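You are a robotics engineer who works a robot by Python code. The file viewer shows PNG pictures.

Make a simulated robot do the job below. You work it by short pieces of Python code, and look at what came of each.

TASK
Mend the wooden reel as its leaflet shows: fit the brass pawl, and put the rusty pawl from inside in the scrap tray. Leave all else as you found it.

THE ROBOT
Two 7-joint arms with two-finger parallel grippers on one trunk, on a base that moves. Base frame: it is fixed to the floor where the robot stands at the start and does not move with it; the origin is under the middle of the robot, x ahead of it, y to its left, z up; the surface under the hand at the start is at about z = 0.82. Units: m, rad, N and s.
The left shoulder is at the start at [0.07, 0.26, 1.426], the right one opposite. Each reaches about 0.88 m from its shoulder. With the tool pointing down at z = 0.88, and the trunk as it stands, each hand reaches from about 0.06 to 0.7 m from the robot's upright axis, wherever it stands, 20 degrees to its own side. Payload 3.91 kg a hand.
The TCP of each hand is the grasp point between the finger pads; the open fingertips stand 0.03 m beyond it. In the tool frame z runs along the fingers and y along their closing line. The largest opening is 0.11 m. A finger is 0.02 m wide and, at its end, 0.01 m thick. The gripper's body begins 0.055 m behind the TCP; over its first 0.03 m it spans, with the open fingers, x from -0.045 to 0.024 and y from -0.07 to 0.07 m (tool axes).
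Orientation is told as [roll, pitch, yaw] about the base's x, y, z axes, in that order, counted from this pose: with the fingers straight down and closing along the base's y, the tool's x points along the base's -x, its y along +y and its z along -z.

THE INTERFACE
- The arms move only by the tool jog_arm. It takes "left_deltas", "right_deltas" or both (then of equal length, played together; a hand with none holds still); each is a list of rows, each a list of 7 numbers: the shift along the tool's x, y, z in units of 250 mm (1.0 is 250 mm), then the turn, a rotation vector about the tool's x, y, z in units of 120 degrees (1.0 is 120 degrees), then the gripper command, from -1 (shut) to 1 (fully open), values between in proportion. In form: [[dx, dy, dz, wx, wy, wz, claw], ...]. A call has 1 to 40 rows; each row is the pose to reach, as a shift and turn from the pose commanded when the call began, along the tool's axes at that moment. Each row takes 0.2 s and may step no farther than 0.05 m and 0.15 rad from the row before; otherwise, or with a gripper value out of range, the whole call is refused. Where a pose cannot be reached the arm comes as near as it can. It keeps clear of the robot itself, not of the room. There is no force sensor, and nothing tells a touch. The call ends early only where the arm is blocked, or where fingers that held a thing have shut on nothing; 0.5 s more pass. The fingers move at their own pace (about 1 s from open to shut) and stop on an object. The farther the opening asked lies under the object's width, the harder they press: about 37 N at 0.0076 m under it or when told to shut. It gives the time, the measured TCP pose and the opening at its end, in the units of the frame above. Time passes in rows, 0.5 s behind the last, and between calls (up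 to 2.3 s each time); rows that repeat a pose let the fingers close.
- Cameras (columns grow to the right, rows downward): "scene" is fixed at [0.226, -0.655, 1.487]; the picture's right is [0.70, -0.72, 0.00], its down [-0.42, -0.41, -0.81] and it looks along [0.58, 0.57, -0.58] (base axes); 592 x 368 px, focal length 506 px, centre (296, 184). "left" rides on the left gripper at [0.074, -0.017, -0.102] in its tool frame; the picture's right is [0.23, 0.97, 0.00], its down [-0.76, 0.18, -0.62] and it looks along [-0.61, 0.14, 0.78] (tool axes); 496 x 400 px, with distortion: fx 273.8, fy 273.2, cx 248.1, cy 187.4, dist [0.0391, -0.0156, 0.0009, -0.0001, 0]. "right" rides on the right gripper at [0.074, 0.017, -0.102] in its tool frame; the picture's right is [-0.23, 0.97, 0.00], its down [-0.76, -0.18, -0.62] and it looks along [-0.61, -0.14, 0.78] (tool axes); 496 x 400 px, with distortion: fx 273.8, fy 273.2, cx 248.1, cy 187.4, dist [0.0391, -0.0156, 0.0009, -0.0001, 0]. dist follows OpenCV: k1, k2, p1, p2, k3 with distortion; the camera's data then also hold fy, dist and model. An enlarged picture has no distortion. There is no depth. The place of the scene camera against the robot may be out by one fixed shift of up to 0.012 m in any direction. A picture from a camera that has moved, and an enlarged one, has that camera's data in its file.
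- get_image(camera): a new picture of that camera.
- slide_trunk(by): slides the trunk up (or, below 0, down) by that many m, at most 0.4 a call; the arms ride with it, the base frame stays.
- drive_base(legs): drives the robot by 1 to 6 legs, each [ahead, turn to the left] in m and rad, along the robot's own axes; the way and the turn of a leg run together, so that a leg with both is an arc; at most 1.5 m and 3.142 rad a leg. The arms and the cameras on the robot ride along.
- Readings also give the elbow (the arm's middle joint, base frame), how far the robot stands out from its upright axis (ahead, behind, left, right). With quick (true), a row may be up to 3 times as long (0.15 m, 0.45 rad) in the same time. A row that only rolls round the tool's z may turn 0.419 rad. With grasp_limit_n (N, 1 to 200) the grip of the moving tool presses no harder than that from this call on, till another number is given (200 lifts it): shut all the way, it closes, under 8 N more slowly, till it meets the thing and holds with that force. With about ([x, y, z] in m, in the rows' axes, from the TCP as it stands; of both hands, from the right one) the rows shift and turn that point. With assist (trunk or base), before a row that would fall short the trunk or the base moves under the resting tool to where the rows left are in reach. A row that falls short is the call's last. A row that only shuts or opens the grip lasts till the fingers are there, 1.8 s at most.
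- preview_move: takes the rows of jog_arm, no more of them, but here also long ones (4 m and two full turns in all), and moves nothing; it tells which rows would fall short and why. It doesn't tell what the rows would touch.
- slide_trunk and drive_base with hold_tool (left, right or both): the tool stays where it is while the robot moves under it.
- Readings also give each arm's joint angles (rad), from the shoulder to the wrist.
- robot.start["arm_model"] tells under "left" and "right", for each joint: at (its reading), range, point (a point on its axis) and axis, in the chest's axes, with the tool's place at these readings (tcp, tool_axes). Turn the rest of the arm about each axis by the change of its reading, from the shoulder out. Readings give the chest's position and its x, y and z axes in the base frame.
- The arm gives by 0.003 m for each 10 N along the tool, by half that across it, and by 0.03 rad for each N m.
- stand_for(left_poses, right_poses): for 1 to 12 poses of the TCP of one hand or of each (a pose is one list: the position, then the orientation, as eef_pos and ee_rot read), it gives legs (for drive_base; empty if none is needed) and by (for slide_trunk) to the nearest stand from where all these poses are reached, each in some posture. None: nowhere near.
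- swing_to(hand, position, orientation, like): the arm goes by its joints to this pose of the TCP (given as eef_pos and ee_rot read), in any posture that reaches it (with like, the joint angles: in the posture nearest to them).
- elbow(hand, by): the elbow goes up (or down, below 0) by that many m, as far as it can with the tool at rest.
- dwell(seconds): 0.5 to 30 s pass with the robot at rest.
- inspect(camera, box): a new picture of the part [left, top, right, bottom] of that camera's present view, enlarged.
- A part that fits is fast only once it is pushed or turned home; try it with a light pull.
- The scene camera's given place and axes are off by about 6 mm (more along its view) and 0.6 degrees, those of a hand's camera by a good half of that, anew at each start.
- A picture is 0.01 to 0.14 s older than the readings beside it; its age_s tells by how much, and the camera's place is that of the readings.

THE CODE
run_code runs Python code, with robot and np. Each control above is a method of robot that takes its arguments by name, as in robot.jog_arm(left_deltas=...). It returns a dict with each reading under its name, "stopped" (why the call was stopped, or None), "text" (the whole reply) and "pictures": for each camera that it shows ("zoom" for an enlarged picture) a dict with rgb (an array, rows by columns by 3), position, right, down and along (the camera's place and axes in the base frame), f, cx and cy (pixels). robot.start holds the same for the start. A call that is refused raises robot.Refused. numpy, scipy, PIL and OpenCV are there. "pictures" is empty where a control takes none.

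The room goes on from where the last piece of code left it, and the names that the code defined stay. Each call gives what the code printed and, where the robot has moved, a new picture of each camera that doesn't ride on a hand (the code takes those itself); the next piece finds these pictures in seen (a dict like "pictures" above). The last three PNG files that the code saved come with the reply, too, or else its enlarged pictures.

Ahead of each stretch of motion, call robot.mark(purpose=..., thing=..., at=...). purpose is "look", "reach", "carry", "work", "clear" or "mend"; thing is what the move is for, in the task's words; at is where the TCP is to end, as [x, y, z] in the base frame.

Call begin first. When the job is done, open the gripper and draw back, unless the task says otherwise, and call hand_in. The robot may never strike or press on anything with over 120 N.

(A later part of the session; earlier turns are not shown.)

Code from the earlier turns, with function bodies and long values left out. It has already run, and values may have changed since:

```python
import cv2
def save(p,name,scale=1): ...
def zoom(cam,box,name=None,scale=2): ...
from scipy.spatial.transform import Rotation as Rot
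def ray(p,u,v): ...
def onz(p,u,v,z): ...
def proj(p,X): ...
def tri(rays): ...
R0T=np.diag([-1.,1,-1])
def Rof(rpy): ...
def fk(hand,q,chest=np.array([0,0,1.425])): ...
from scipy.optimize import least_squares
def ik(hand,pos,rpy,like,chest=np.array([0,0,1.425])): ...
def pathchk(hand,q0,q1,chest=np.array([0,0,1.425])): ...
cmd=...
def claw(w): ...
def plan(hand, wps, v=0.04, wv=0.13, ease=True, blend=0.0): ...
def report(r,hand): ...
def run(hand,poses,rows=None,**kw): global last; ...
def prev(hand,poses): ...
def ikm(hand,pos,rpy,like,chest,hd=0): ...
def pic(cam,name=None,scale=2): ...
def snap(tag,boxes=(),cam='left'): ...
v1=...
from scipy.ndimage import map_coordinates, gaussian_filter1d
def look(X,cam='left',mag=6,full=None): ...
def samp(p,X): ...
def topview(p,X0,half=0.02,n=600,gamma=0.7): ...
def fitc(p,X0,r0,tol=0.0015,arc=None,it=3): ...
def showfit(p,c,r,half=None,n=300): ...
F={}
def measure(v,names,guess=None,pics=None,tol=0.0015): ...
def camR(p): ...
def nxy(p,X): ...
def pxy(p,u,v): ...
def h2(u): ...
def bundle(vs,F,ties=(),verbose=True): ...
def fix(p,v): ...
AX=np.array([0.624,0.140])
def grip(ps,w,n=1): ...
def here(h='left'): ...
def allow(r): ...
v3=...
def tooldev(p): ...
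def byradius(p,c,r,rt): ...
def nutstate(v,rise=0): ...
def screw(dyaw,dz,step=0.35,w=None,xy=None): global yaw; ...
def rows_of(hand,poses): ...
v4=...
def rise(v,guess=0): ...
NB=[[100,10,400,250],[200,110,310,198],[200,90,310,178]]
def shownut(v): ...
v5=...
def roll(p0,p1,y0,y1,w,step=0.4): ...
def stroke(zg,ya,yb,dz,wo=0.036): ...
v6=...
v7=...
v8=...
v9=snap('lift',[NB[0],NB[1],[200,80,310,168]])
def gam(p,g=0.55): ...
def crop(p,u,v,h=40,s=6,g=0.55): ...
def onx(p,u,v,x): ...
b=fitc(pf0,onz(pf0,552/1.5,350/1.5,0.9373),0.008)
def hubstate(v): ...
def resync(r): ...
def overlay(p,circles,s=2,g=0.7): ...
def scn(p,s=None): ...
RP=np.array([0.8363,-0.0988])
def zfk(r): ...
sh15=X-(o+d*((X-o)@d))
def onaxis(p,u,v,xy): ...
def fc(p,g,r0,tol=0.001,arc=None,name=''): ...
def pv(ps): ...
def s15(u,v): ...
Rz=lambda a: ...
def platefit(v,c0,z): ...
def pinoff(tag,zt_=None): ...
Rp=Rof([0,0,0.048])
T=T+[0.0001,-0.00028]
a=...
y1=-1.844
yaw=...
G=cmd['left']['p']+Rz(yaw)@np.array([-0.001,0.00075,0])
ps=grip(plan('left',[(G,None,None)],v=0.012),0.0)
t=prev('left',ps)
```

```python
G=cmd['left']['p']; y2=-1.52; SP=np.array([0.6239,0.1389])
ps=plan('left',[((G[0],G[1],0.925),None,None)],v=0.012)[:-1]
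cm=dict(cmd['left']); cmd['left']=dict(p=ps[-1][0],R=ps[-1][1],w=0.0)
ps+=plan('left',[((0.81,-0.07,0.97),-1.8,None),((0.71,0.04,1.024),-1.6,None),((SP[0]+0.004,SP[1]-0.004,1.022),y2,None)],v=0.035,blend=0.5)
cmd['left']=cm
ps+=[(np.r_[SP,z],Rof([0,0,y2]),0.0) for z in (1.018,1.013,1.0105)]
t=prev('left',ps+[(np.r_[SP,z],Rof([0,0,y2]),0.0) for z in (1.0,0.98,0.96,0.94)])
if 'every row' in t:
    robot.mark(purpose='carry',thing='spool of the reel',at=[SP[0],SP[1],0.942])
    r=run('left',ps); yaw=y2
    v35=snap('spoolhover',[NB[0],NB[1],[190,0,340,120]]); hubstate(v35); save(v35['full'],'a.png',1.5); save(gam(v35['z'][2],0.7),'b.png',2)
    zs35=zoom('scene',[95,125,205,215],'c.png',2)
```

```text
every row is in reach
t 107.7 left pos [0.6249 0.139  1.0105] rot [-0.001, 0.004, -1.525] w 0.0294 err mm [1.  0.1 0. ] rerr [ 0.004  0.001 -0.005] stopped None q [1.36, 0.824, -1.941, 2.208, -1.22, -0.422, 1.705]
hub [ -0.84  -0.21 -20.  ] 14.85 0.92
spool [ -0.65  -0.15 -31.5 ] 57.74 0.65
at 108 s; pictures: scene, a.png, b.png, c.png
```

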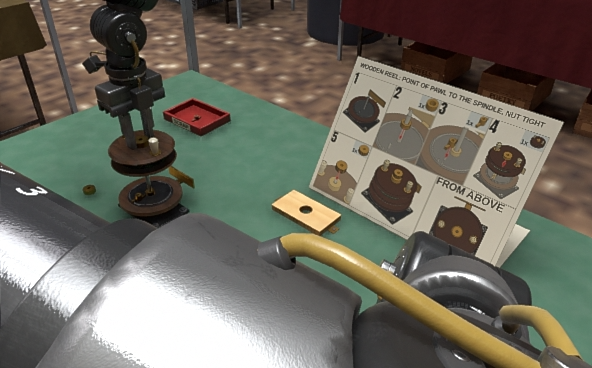

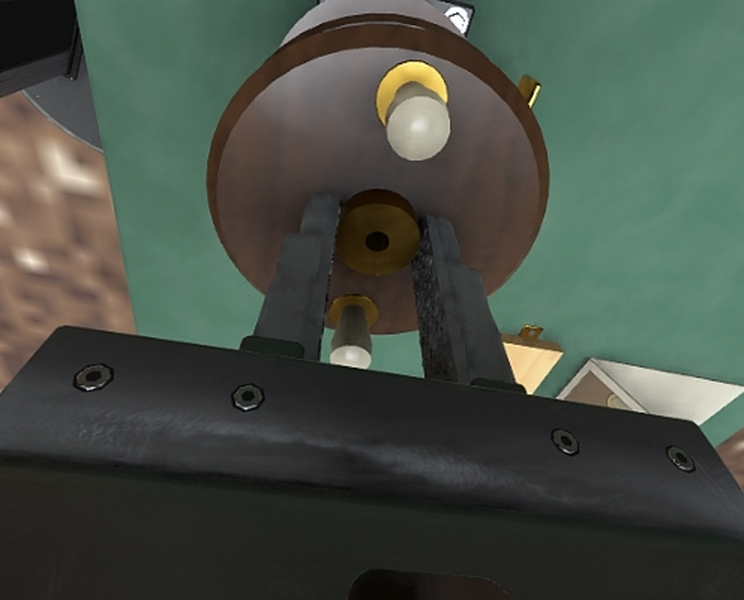

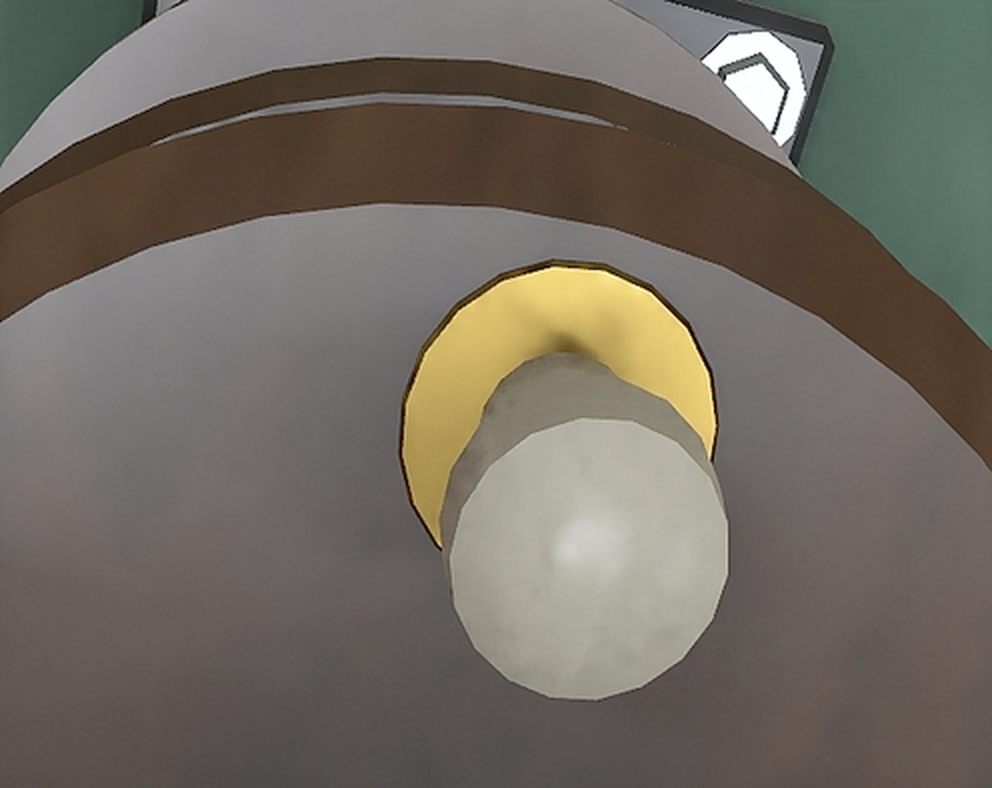

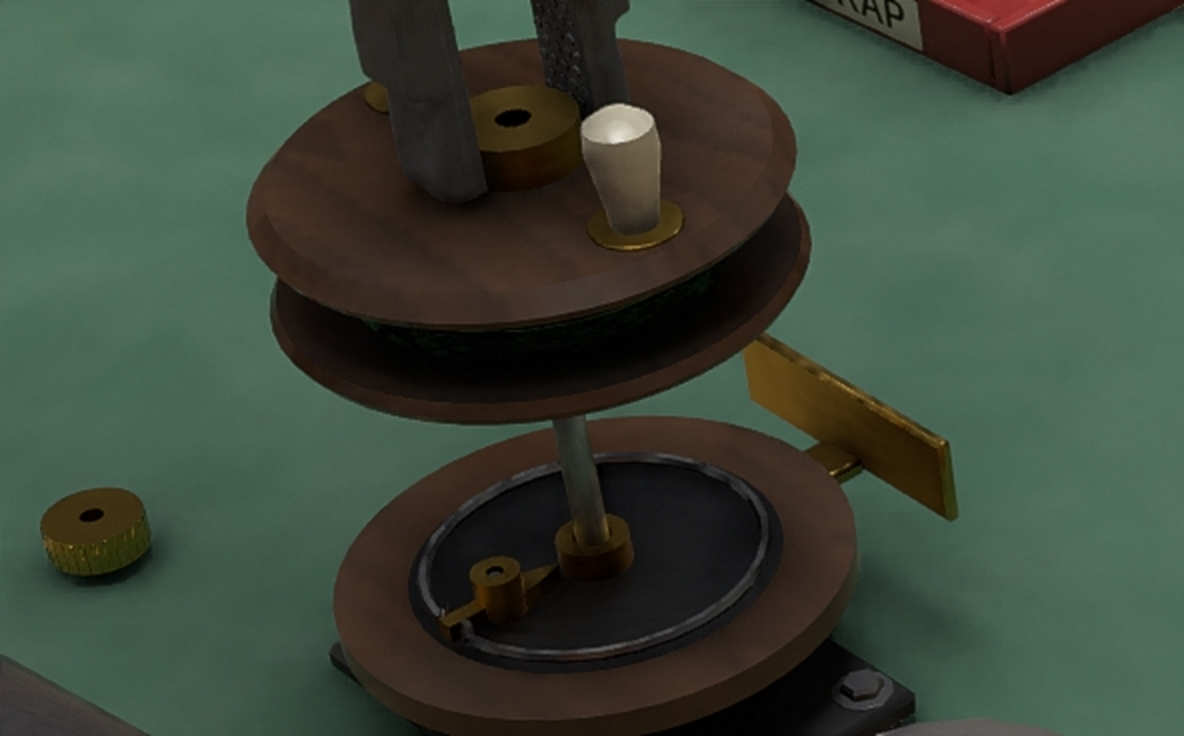

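```python
def arcfit(p,z,c0,angs,r_=0.0641):
    c=np.array(c0,float); a=np.radians(angs)
    for tol in (0.002,0.0008):
        rr=np.linspace(r_-tol,r_+tol,81)
        X=np.stack([c[0]+np.outer(np.cos(a),rr),c[1]+np.outer(np.sin(a),rr),np.full((len(a),81),z)],-1)
        uv=proj(p,X[:,-1]); ok=(uv[:,1]>1)&(uv[:,0]>1)&(uv[:,0]<494)
        g=np.linalg.norm(gaussian_filter1d(samp(p,X),3,axis=1,order=1),axis=2); re=rr[g.argmax(1)]
        E=np.c_[c[0]+re*np.cos(a),c[1]+re*np.sin(a)][ok]
        s=least_squares(lambda x:np.linalg.norm(E-x,axis=1)-r_,c,loss='cauchy',f_scale=0.0002); c=s.x
    return c,np.median(np.abs(s.fun)),ok.sum()
def spooloff(v,zs_):
    zt_=v['cmd']['p'][2]; pt=tooldev(v['z'][2])
    c,sd,n=arcfit(pt,0.8615-zt_,[-0.0008,0],np.r_[np.linspace(128,175,60),np.linspace(200,247,60)]); print('plate centre in hand',(c*1000).round(2),sd,n)
    # bolt, against the early view
    B=np.array([0.6553,0.1965,0.829]); A=topview(fix(v1['top'],v1),B,0.012,240,1); pf=fix(v['z'][2],v); Bm=topview(pf,B,0.012,240,1)
    tm=A[30:170,30:120]; res=cv2.matchTemplate(Bm,tm,cv2.TM_CCOEFF_NORMED); _,mx,_,loc=cv2.minMaxLoc(res)
    d=-np.array([loc[1]-30,loc[0]-30])*0.0001; spin=F['nut'][:2]+d
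    pr=np.array(v['rd']['left_eef_pos']); Rr=Rof(v['rd']['left_ee_rot']); bore=pr+Rr@R0T@np.array([-0.0007,-0.00015,-0.072])
    print('bolt match',round(mx,2),'spindle minus bore (world mm)',((spin-bore[:2])*1000).round(2),'by rim',((pr+Rr@R0T@np.r_[c,0.8615-zt_]-bore)[:2]*1000).round(2))
    return np.hstack([A,Bm])
save(spooloff(v35,zs35),'a.png',2)
z35=scn(zs35,sh15)
c,_,_=fc(z35,[0.6238,0.1398,0.9905],0.0042,0.0015,name='hub hole by scene'); fc(z35,[0.6238,0.1398,0.979],0.0577,0.002,name='spool by scene')
o,d=ray(z35,*proj(z35,c)); u=np.array([d[1],-d[0]])/np.linalg.norm(d[:2]); print('across the view',u,((c[:2]-[0.6238,0.1398])@u)*1000)
fc(z35,[0.6238,0.1398,0.8615],0.0641,0.002,name='plate by scene'); fc(z35,[0.6238,0.1398,0.870],0.0088,0.001,name='spacer by scene')
```

```text
plate centre in hand [-0.51 -0.97] 7.640622668579622e-05 80
bolt match 0.96 spindle minus bore (world mm) [-1.54  0.69] by rim [-0.9   0.08]
hub hole by scene [625.71 140.24 990.5 ] 3.848 0.7
spool by scene [624.66 140.24 979.  ] 59.448 0.42
across the view [ 0.8986 -0.4388] 1.5199063191255535
plate by scene [623.85 140.62 861.5 ] 64.243 0.52
spacer by scene [623.53 140.25 870.  ] 9.226 0.63
at 108 s; pictures: a.png
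```

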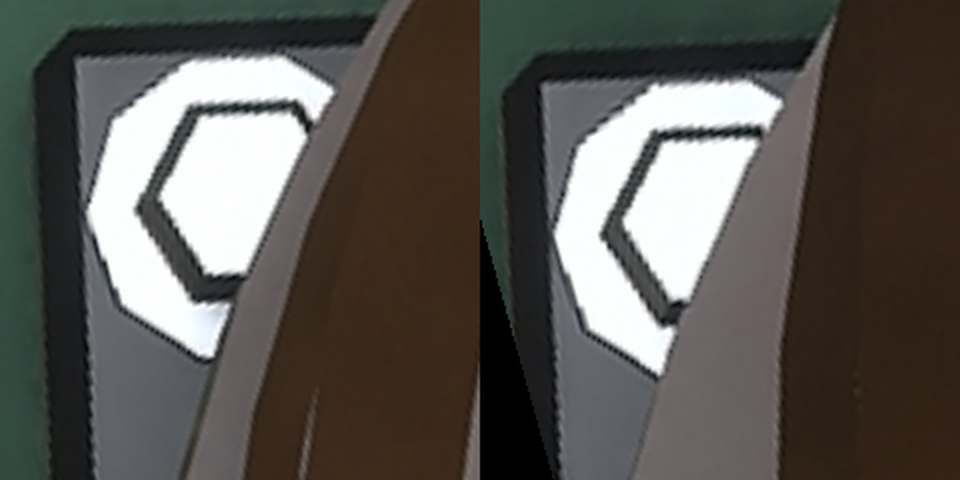

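```python
SP=SP+[-0.001,0.00025]; Ry=Rof([0,0,y2])
r=run('left',[(np.r_[SP,z],Ry,0.0) for z in (1.009,1.007,1.004,1.0005,0.997)])
SB=[NB[0],NB[1],[190,0,340,120]]
v36=snap('spoolstud',SB); hubstate(v36); save(spooloff(v36,None),'a.png',2)
zs36=zoom('scene',[115,130,175,168],'c.png',1.5); z36=scn(zs36,sh15)
c,_,_=fc(z36,[0.6238,0.1398,0.977],0.004,0.0015,name='hub hole by scene'); print(((c[:2]-[0.6238,0.1398])@u)*1000, zfk(r))
```

```text
t 109.0 left pos [0.6241 0.1396 0.9968] rot [-0.001, 0.004, -1.525] w 0.0294 err mm [ 1.2  0.5 -0.2] rerr [ 0.004  0.001 -0.005] stopped None q [1.325, 0.82, -1.944, 2.178, -1.196, -0.449, 1.672]
hub [ -0.85  -0.21 -20.  ] 14.85 0.94
spool [ -0.61  -0.16 -31.5 ] 57.77 0.68
plate centre in hand [-0.12  0.41] 6.737292125676142e-05 88
bolt match 0.96 spindle minus bore (world mm) [-0.04  0.29] by rim [ 0.51 -0.3 ]
hub hole by scene [623.91 139.76 977.  ] 4.086 0.82
0.11404554655483633 0.9967785055814351
at 109 s; pictures: scene, a.png, c.png
```

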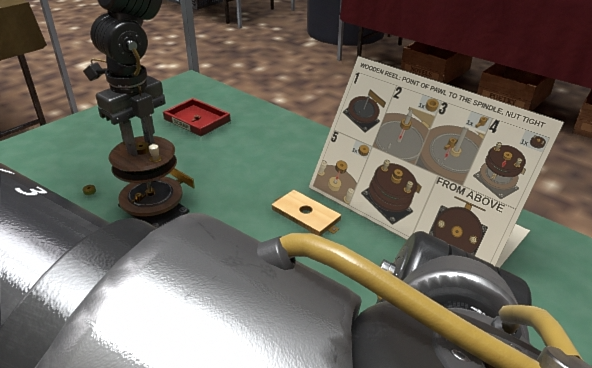

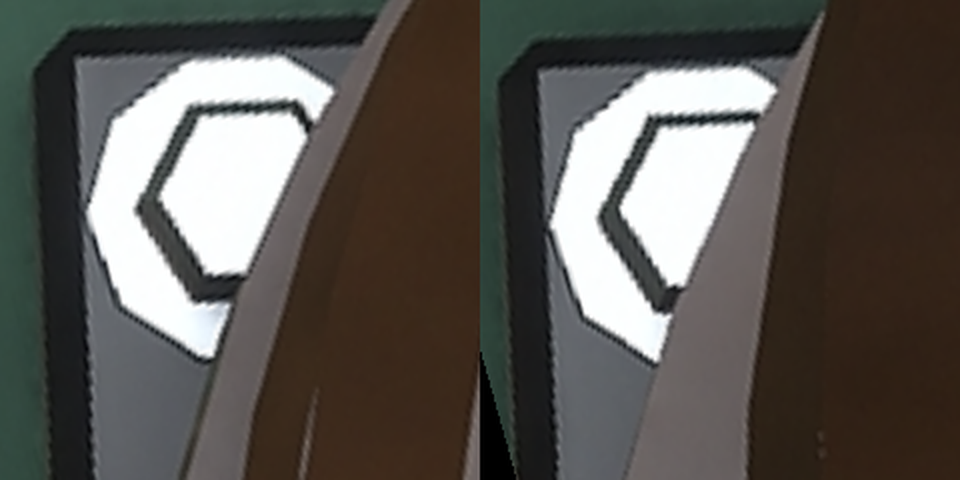

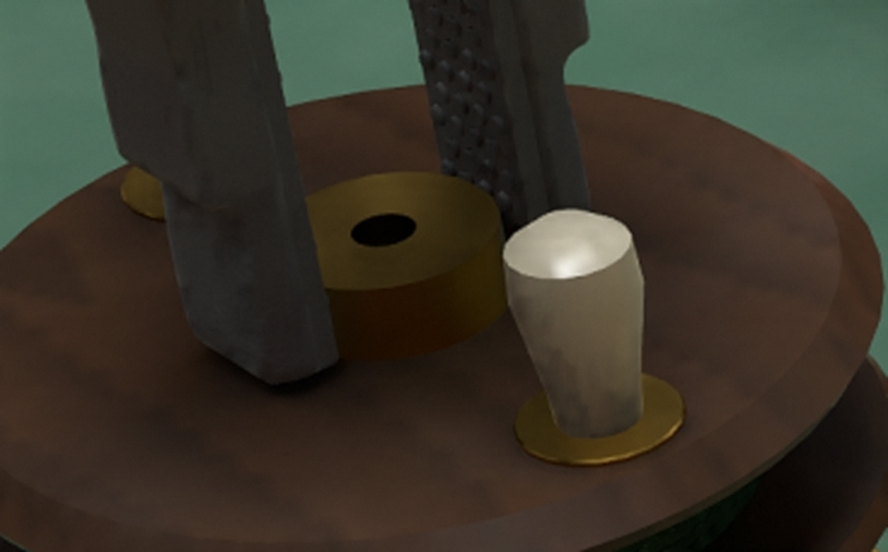

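```python
SP=SP+[0.0001,0]
r=run('left',[(np.r_[SP,z],Ry,0.0) for z in (0.995,0.993,0.991,0.989)])
e=(zfk(r)+r['left_eef_pos'][2])/2-0.989; print('lag',e)
v37=snap('spoolsh',SB); hubstate(v37)
c,r_,q=fitc(tooldev(v37['z'][1]),[0,0,-0.02],0.01486,tol=0.002)
if e<0.001 and abs(c[0]+0.00085)<0.0003 and not r['stopped']:
    r=run('left',[(np.r_[SP,z],Ry,0.0) for z in (0.985,0.978,0.971,0.964,0.957,0.951,0.947,0.944,0.942,0.941)]); print(zfk(r))
    v38=snap('spoolhome',SB); hubstate(v38); shownut(v38)
else: shownut(v37); spooloff(v37,None)
zs38=zoom('scene',[105,150,225,235],'c.png',2)
```

```text
t 110.1 left pos [0.6243 0.1396 0.9889] rot [-0.001, 0.004, -1.525] w 0.0294 err mm [ 1.3  0.5 -0.1] rerr [ 0.004  0.001 -0.005] stopped None q [1.306, 0.817, -1.944, 2.157, -1.18, -0.459, 1.653]
lag 3.3564708944111565e-05
hub [ -0.83  -0.2  -20.  ] 14.83 0.91
spool [ -0.67  -0.11 -31.5 ] 57.73 0.66
t 112.4 left pos [0.6242 0.1395 0.9422] rot [-0.001, 0.002, -1.525] w 0.0294 err mm [1.2 0.4 1.2] rerr [ 0.002  0.001 -0.005] stopped None q [1.19, 0.799, -1.948, 2.03, -1.075, -0.515, 1.517]
0.9410101501191679
hub [ -0.84  -0.21 -20.  ] 14.82 0.9
spool [ -0.71  -0.1  -31.5 ] 57.71 0.63
at 112 s; pictures: scene, a.png, c.png
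```

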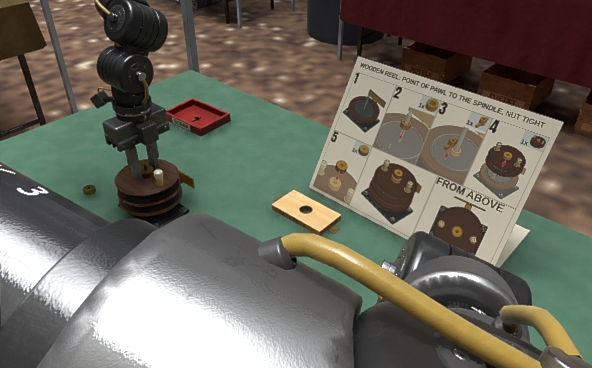

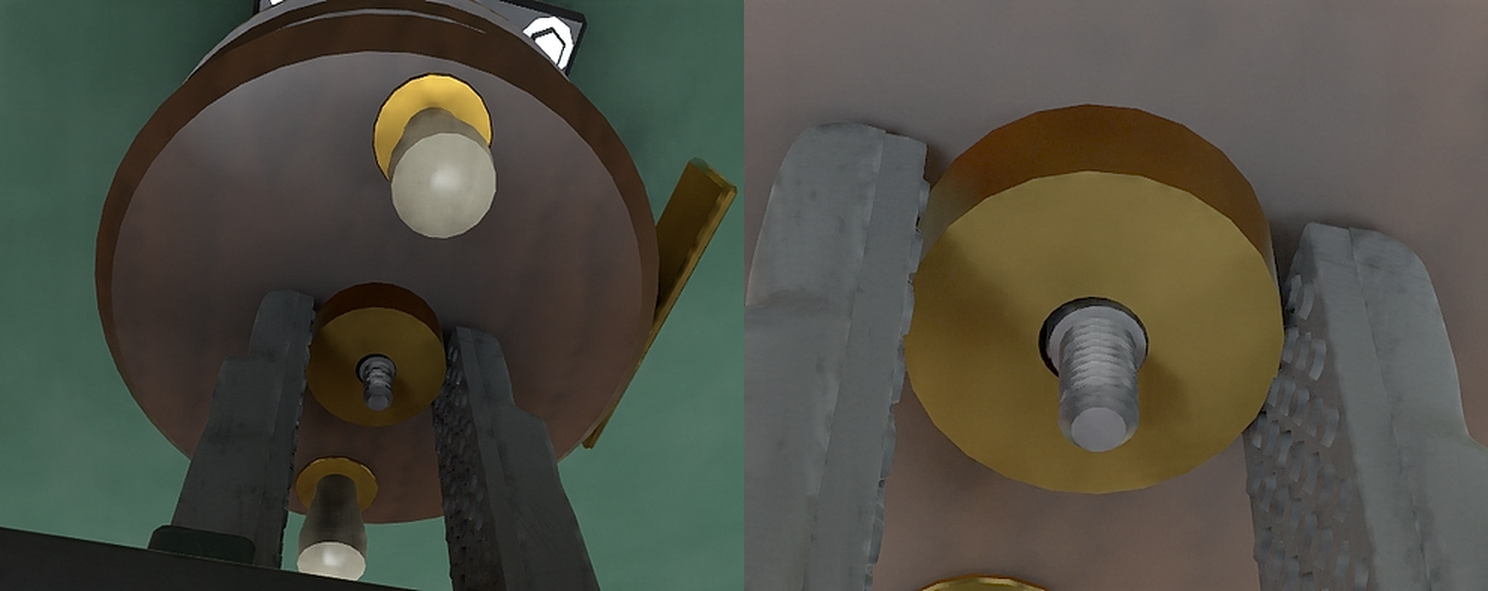

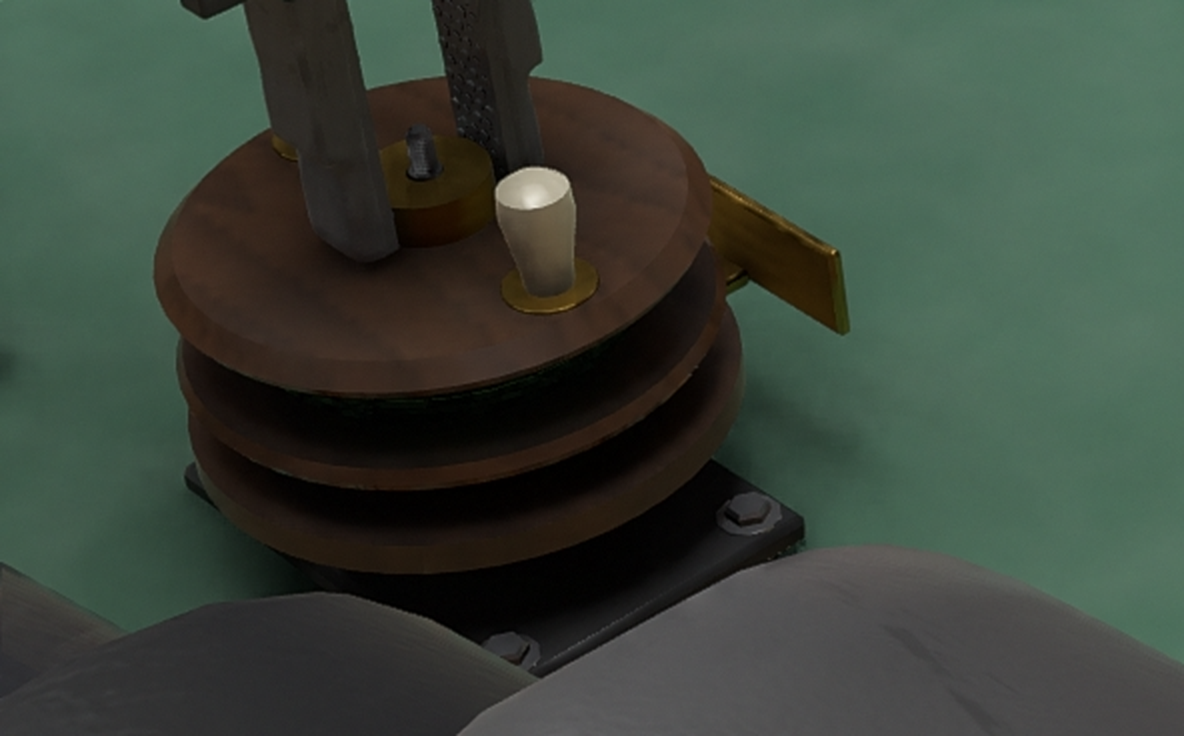

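```python
NP=np.array([0.558,0.288]); yn=-0.9
chain=[((SP[0],SP[1],0.985),-1.45),((0.575,0.255,0.98),-1.15),((NP[0],NP[1],0.92),-1.0),((NP[0],NP[1],0.855),yn),((NP[0],NP[1],0.92),-0.8),((0.575,0.255,0.985),-0.6),((SP[0],SP[1],0.985),-0.35),((SP[0],SP[1],0.961),-0.3)]+[((SP[0],SP[1],0.96),y) for y in np.linspace(-0.7,-5.8,14)]
t=prev('left',[(np.array(p),Rof([0,0,y]),0.04) for p,y in chain])
if 'every row' in t:
    robot.mark(purpose='clear',thing='spool of the reel',at=[SP[0],SP[1],0.985])
    r=run('left',[(here()[0],here()[1],0.04)])
    ps=plan('left',[((SP[0],SP[1],0.988),-1.45,None),((0.575,0.255,0.98),-1.15,None),((NP[0],NP[1],0.925),-1.0,None),((NP[0],NP[1],0.882),yn,None)],v=0.035,blend=0.4)
    t=prev('left',ps)
    if 'every row' in t:
        robot.mark(purpose='reach',thing='nut of the reel',at=[NP[0],NP[1],0.8545])
        r=run('left',ps); yaw=yn
        v39=snap('overnut',[NB[0],[200,90,310,178]]); shownut(v39)
        pt=tooldev(v39['z'][1]); c,r_,_=fc(pt,[0,0,-0.048],0.0129,0.003,name='nut'); fc(pt,c,0.00323,0.0006,name='hole')
```

```text
every row is in reach
t 113.2 left pos [0.6244 0.1394 0.9421] rot [-0.001, 0.002, -1.525] w 0.0404 err mm [1.4 0.3 1.1] rerr [ 0.002  0.001 -0.005] stopped None q [1.19, 0.799, -1.946, 2.028, -1.077, -0.515, 1.517]
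every row is in reach
t 115.7 left pos [0.56   0.2884 0.8824] rot [0.0, 0.003, -0.906] w 0.0404 err mm [2.  0.4 0.4] rerr [ 0.002  0.002 -0.006] stopped None q [0.932, 1.166, -2.028, 1.993, -0.62, -0.599, 1.569]
nut [ -0.6   -2.05 -48.  ] 12.88 1.0
hole [ -0.61  -2.05 -48.  ] 3.2 1.0
at 116 s; pictures: scene, a.png
```

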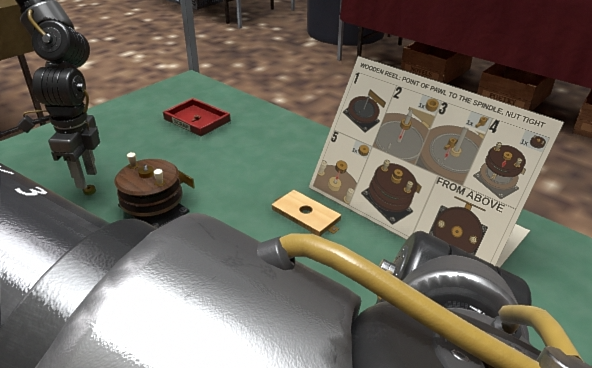

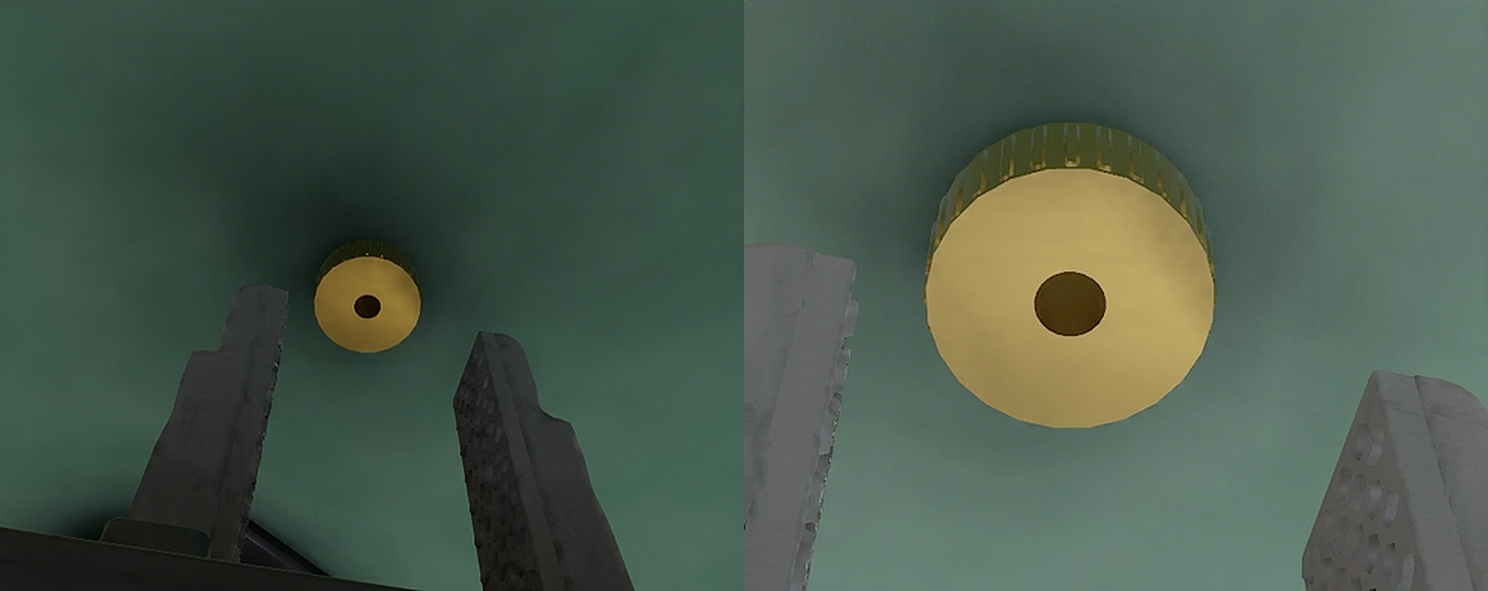

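```python
G=cmd['left']['p']+Rz(yaw)@np.array([-0.0002,-0.0016,0]); G[2]=0.8543
r=run('left',grip(plan('left',[(G,None,0.036)],v=0.012),0.0))
v40=snap('nutgrip2',NB); pt=tooldev(v40['z'][1]); c,r_,_=fc(pt,[0,0,-0.0204],0.0129,0.002,name='nut'); fc(pt,c,0.00323,0.0006,name='hole')
if 0.0235<r['left_width']<0.026 and abs(c[0])<0.002:
    y3=-0.3; NX=np.array([0.6231,0.1396])-(Rz(y3)@np.r_[c[:2],0])[:2]; print(NX)
    ps=plan('left',[((G[0],G[1],0.925),-0.8,None),((0.575,0.255,0.988),-0.6,None),((NX[0]-0.002,NX[1]+0.005,0.987),y3,None)],v=0.035,blend=0.5)
    ps+=[(np.r_[NX,z],Rof([0,0,y3]),0.0) for z in (0.982,0.975,0.971)]
    t=prev('left',ps)
    if 'every row' in t:
        robot.mark(purpose='carry',thing='nut of the reel',at=[NX[0],NX[1],0.961])
        r=run('left',ps); yaw=y3; allow(r)
        v41=snap('nuthover',[NB[0],NB[1],[200,80,310,168]]); shownut(v41)
        zs41=zoom('scene',[125,145,175,182],'c.png',1.5)
```

```text
t 117.6 left pos [0.5583 0.2873 0.8541] rot [0.0, 0.003, -0.906] w 0.0246 err mm [ 1.7  0.1 -0.2] rerr [ 0.002  0.002 -0.006] stopped None q [0.867, 1.117, -2.026, 1.909, -0.545, -0.586, 1.525]
nut [ -0.43  -0.13 -20.4 ] 12.918 0.75
hole [ -0.41  -0.12 -20.4 ] 3.224 1.0
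[0.6235 0.1396]
every row is in reach
t 120.5 left pos [0.6244 0.138  0.9711] rot [0.001, 0.0, -0.305] w 0.0246 err mm [ 0.9 -1.6  0.1] rerr [ 0.001 -0.    -0.005] stopped None q [1.241, 0.817, -1.909, 2.115, -1.173, -0.489, 2.826]
["left joints allow a turn about the tool's z of: [5.76, -0.175]"]
at 120 s; pictures: scene, a.png, c.png
```

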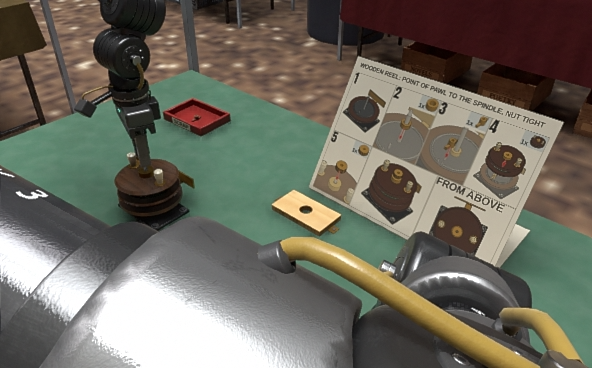

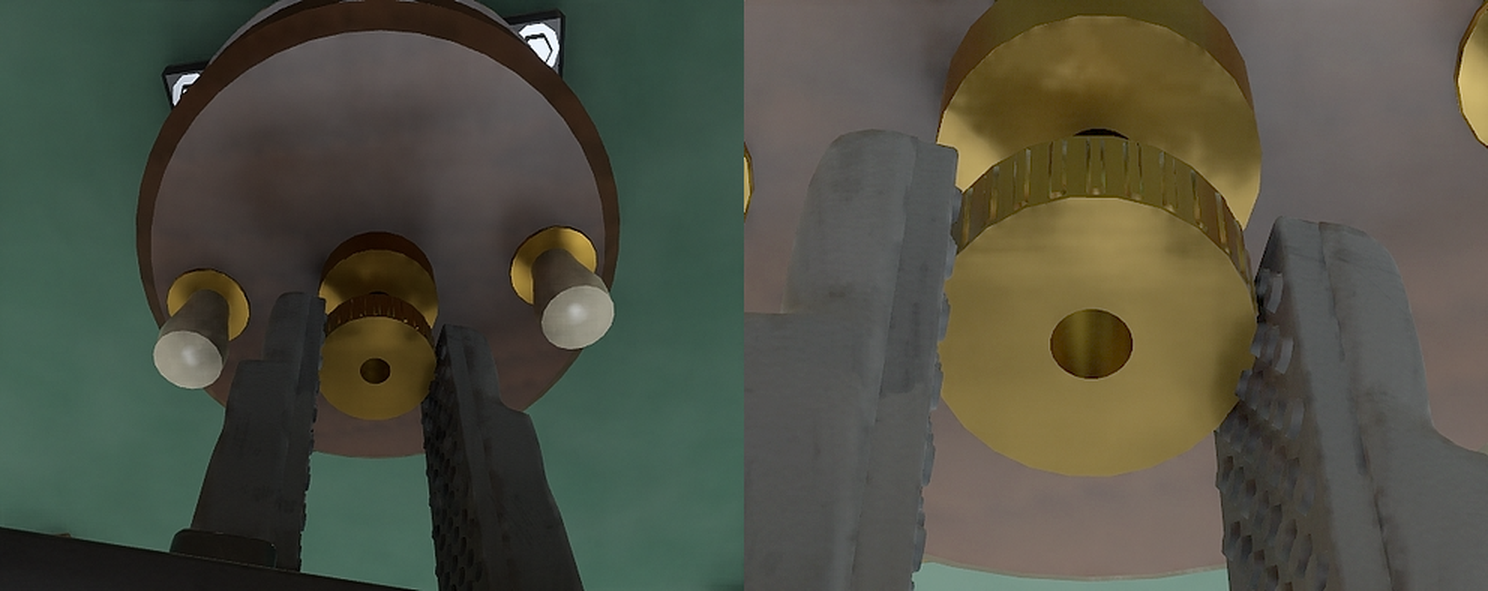

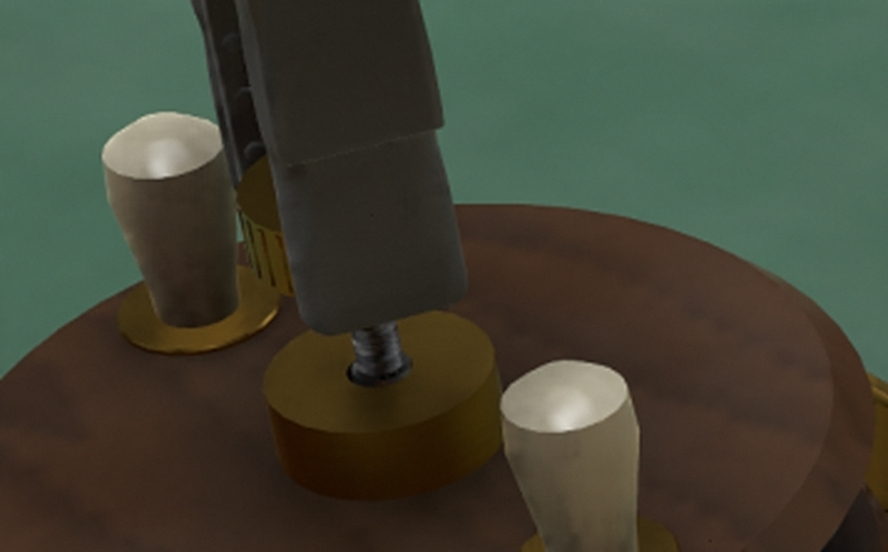

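```python
def nutoff(v,kn_ang=None):
    zt_=v['cmd']['p'][2]; p0=tooldev(v['z'][0]); y=Rot.from_matrix(v['cmd']['R']@R0T).as_euler('xyz')[2]
    cs,rs,q=fc(p0,[-0.0004,0,0.9105-zt_],0.0577,0.002,name='spool'); cs2=byradius(p0,cs,rs,0.05768)
    ch,rh,_=fc(tooldev(v['z'][2]),cs2,0.0149,0.001,arc=(125,235),name='hub foot')
    n,_,_=fc(tooldev(v['z'][1]),[-0.0004,0,-0.0204],0.0129,0.002,name='nut')
    print('spool by radius',(cs2*1000).round(2),'offset',((ch-n)*1000).round(2)); return ch-n
for v in (v3,v6,v9,v41): print(v['tag']); off=nutoff(v)
p0=tooldev(v41['z'][0]); a,_,_=fc(p0,onz(p0,189/1.5,359/1.5,-0.0337),0.008,name='k');b,_,_=fc(p0,onz(p0,577/1.5,317/1.5,-0.0337),0.008,name='k'); print(byradius(p0,(a+b)/2,np.linalg.norm(a-b),0.0897)*1000)
pt=tooldev(v38['z'][1]); fc(pt,[-0.0008,0,-0.02],0.0042,0.0005,name='bore'); fc(pt,onz(pt,*s15(1098,429),-0.009),0.002,0.0004,name='stud')
```

```text
grip
spool [ -1.02  -0.14 -46.  ] 57.682 0.73
Traceback (most recent call last):
  File "code64", line 8, in <module>
    for v in (v3,v6,v9,v41): print(v['tag']); off=nutoff(v)
                                                  ~~~~~~^^^
  File "code64", line 5, in nutoff
    ch,rh,_=fc(tooldev(v['z'][2]),cs2,0.0149,0.001,arc=(125,235),name='hub foot')
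                       ~~~~~~^^^
IndexError: list index out of range
at 120 s; pictures: none, as the robot has not moved
```

```python
for v in (v9,v41): print(v['tag']); off=nutoff(v)
p0=tooldev(v41['z'][0]); a,_,_=fc(p0,onz(p0,189/1.5,359/1.5,-0.0337),0.008,name='k');b,_,_=fc(p0,onz(p0,577/1.5,317/1.5,-0.0337),0.008,name='k'); print(byradius(p0,(a+b)/2,np.linalg.norm(a-b),0.0897)*1000)
pt=tooldev(v38['z'][1]); fc(pt,[-0.0008,0,-0.02],0.0042,0.0005,name='bore'); fc(pt,onz(pt,*s15(1098,429),-0.009),0.002,0.0004,name='stud')
```

```text
lift
spool [  1.1    0.28 -60.  ] 58.045 0.74
hub foot [  0.65   0.22 -58.99] 14.813 1.0
nut [ -1.79  -0.18 -20.4 ] 12.856 0.8
spool by radius [  0.61   0.16 -58.99] offset [  2.44   0.4  -38.59]
nuthover
spool [ -0.42   0.49 -60.5 ] 57.322 0.68
hub foot [  0.25   0.73 -61.51] 14.926 1.0
nut [ -0.43  -0.17 -20.4 ] 12.914 0.79
spool by radius [  0.05   0.61 -61.51] offset [  0.67   0.9  -41.11]
k [ 14.93 -41.25 -33.7 ] 7.912 0.88
k [-15.86  42.24 -33.7 ] 7.891 0.85
[  0.147    0.655  -34.7786]
bore [ -0.89  -0.27 -20.  ] 4.122 0.74
stud [-0.5   0.29 -9.  ] 2.008 0.95
at 120 s; pictures: none, as the robot has not moved
```

```python
NX=NX+[0.0007,0.0004]; R3=Rof([0,0,y3])
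r=run('left',[(np.r_[NX,z],R3,0.0) for z in (0.9695,0.9678)])
NB3=[NB[0],NB[1],[200,80,310,168]]
v42=snap('nuthover2',NB3); off=nutoff(v42); shownut(v42)
```

```text
t 121.0 left pos [0.6244 0.1397 0.9688] rot [0.001, 0.0, -0.305] w 0.0246 err mm [ 0.2 -0.3  1. ] rerr [ 0.001 -0.    -0.005] stopped None q [1.236, 0.819, -1.909, 2.105, -1.166, -0.489, 2.813]
spool [ -1.94  -0.52 -57.3 ] 56.889 0.68
hub foot [ -0.73  -0.13 -59.5 ] 14.924 1.0
nut [ -0.42  -0.2  -20.4 ] 12.922 0.79
spool by radius [ -0.9   -0.26 -59.5 ] offset [ -0.3    0.07 -39.1 ]
at 121 s; pictures: scene, a.png
```

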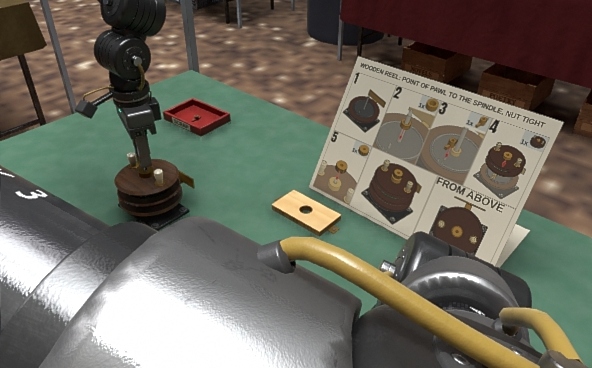

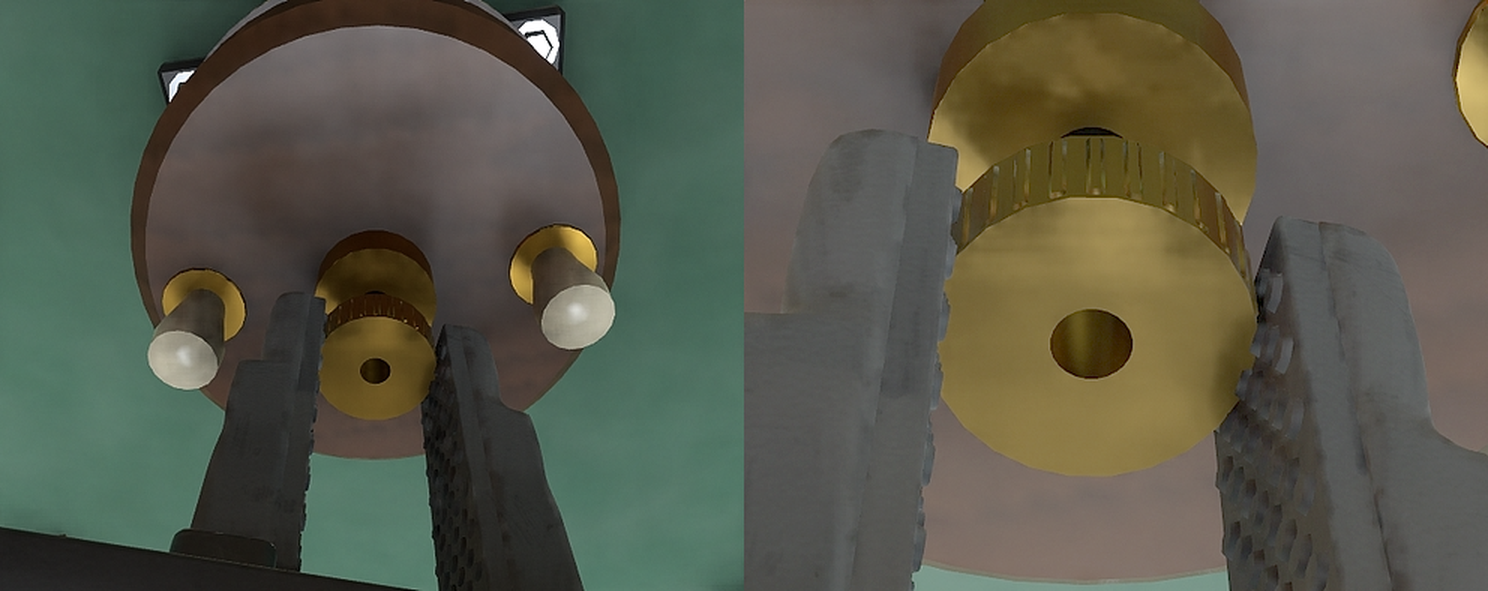

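```python
r=run('left',[(np.r_[NX,z],R3,0.0) for z in (0.966,0.964,0.962,0.9605,0.9592)]); print(zfk(r))
v43=snap('nuton',NB); shownut(v43); h=rise(v43,0.005); 
```

```text
t 122.3 left pos [0.6237 0.1395 0.9611] rot [0.0, 0.0, -0.305] w 0.0246 err mm [-0.5 -0.5  1.9] rerr [ 0.     0.    -0.005] stopped None q [1.215, 0.817, -1.908, 2.08, -1.143, -0.496, 2.784]
0.9614598359379308
nuton nut in hand [ -0.58  -0.21 -20.4 ] 12.87 nut top over spool mm 29.82 hub r 14.89 1.0
at 122 s; pictures: scene, a.png
```

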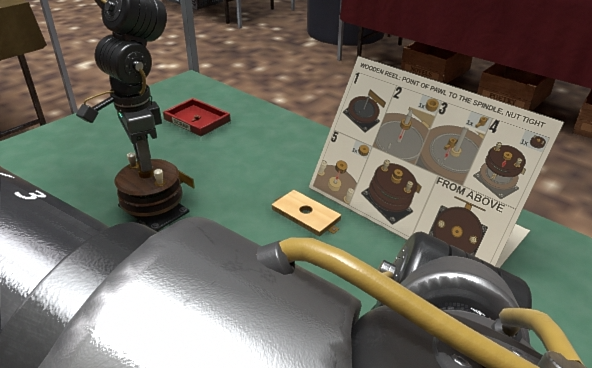

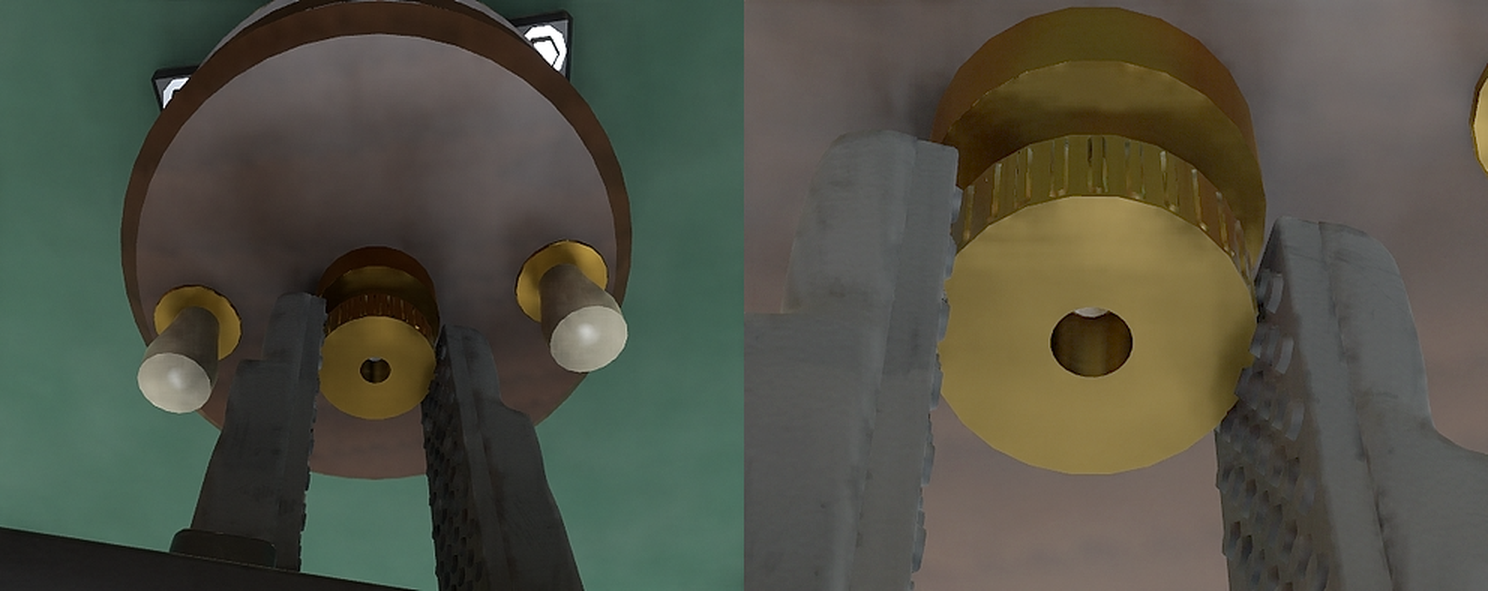

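```python
AX=np.array([0.6237,0.1399]); nh=np.array([-0.00045,-0.00015,0])
ya,yb=-0.3,-5.95
ps=roll(np.r_[AX,0.9592],np.r_[AX,0.9582],ya,yb,0.0,step=0.35)
ps=[(p-(Rm@R0T)@nh,Rm,w) for p,Rm,w in ps]
t=prev('left',ps)
if 'every row' in t:
    robot.mark(purpose='work',thing='nut of the reel',at=ps[-1][0].tolist())
    r=run('left',ps); yaw=yb; allow(r)
    v44=snap('on1',NB); shownut(v44); h=rise(v44,0.0036)
```

```text
every row is in reach
t 126.3 left pos [0.6249 0.1385 0.9605] rot [0.0, 0.004, 0.327] w 0.0246 err mm [ 0.8 -1.7  2.3] rerr [-0.001  0.004 -0.006] stopped None q [1.401, 0.742, -2.222, 2.087, -0.925, -0.461, -2.831]
["left joints allow a turn about the tool's z of: [0.175, -5.76]"]
on1 nut in hand [ -0.55  -0.2  -20.4 ] 12.87 nut top over spool mm 28.74 hub r 14.77 1.0
at 126 s; pictures: scene, a.png
```

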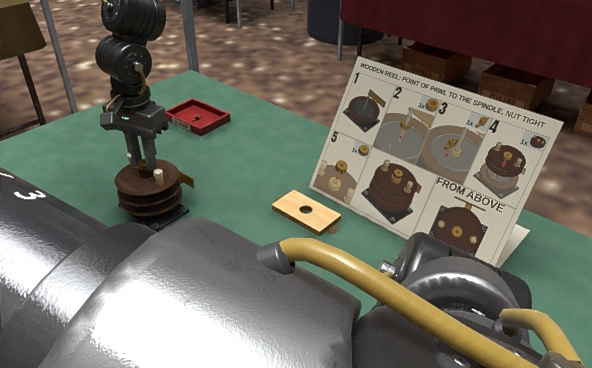

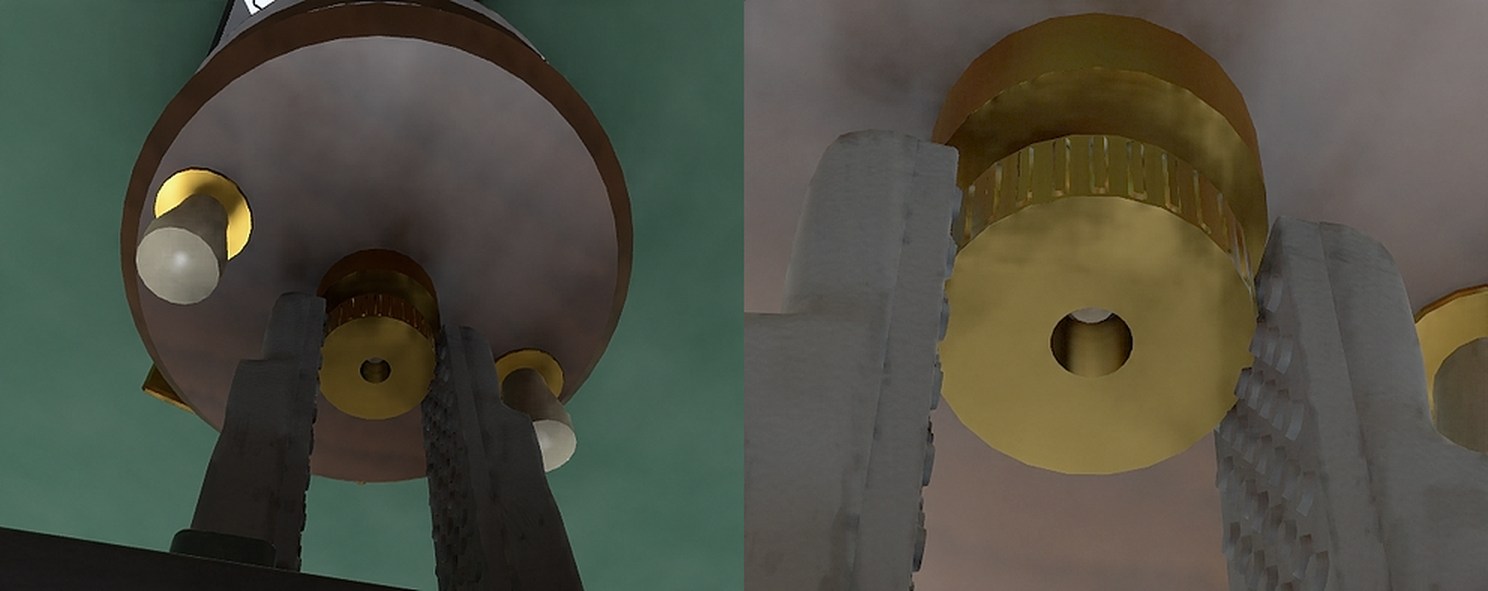

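```python
def studdepth(v):
    p=tooldev(v['z'][1]); c,r,q=fitc(p,[-0.0007,0,-0.0204],0.0129,tol=0.002)
    o=p['position']; d=(c-o)[:2]; L_=np.linalg.norm(d); d/=L_; n=np.array([-d[1],d[0]])
    s=np.linspace(-0.0028,0.0015,200)
    X=np.array([[np.r_[c[:2]+d*a+n*b,c[2]] for a in s] for b in np.linspace(-0.0004,0.0004,7)])
    pr=samp(p,X).mean(0)[:,2]; g=-gaussian_filter1d(pr,3,order=1); e=s[g.argmax()]
    H=o[2]-c[2]; return H*((L_+0.002)/(L_+e)-1)
print([round(studdepth(v)*1000,2) for v in (v3,v4,v5,v6,v7,v8,v43,v44)])
d0=studdepth(v3); dn=studdepth(v44)-d0
for k in range(3):
    if dn<0.0012: break
    ps=stroke(0.9562+dn,ya,yb,-0.0011); t=prev('left',ps)
    if 'every row' not in t: break
    robot.mark(purpose='work',thing='nut of the reel',at=ps[-1][0].tolist())
    r=run('left',ps); yaw=yb
    v=snap('on%d'%(k+2),NB); shownut(v); d2=studdepth(v)-d0; rise(v,d2); print('above start height mm',round(d2*1000,2)); step=dn-d2; dn=d2
    if r['stopped'] or not 0.0006<step<0.0012: break
```

```text
[np.float64(3.12), np.float64(3.53), np.float64(4.09), np.float64(5.02), np.float64(6.05), np.float64(7.0), np.float64(7.05), np.float64(6.15)]
every row is in reach
t 134.9 left pos [0.6234 0.1388 0.9583] rot [0.0, -0.003, 0.323] w 0.0249 err mm [-0.3 -1.1  0.2] rerr [ 0.001 -0.003 -0.01 ] stopped None q [1.389, 0.744, -2.211, 2.089, -0.932, -0.473, -2.834]
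on2 nut in hand [  0.91  -0.11 -20.4 ] 12.96 nut top over spool mm 27.9 hub r 14.86 1.0
above start height mm 2.15
every row is in reach
t 142.9 left pos [0.6242 0.1388 0.9577] rot [-0.003, -0.001, 0.332] w 0.0246 err mm [ 0.5 -1.1  0.4] rerr [-0.003 -0.002 -0.001] stopped None q [1.389, 0.744, -2.211, 2.084, -0.93, -0.471, -2.831]
on3 nut in hand [ -0.74  -0.2  -20.4 ] 12.86 nut top over spool mm 27.0 hub r 14.82 1.0
above start height mm 1.24
every row is in reach
t 151.2 left pos [0.6256 0.1399 0.9578] rot [0.001, 0.004, 0.328] w 0.0245 err mm [1.9 0.  1.5] rerr [-0.     0.004 -0.005] stopped None q [1.4, 0.737, -2.232, 2.079, -0.915, -0.461, -2.836]
on4 nut in hand [ -0.31  -0.13 -20.4 ] 12.91 nut top over spool mm 26.13 hub r 14.84 1.0
above start height mm 0.32
at 151 s; pictures: scene, a.png
```

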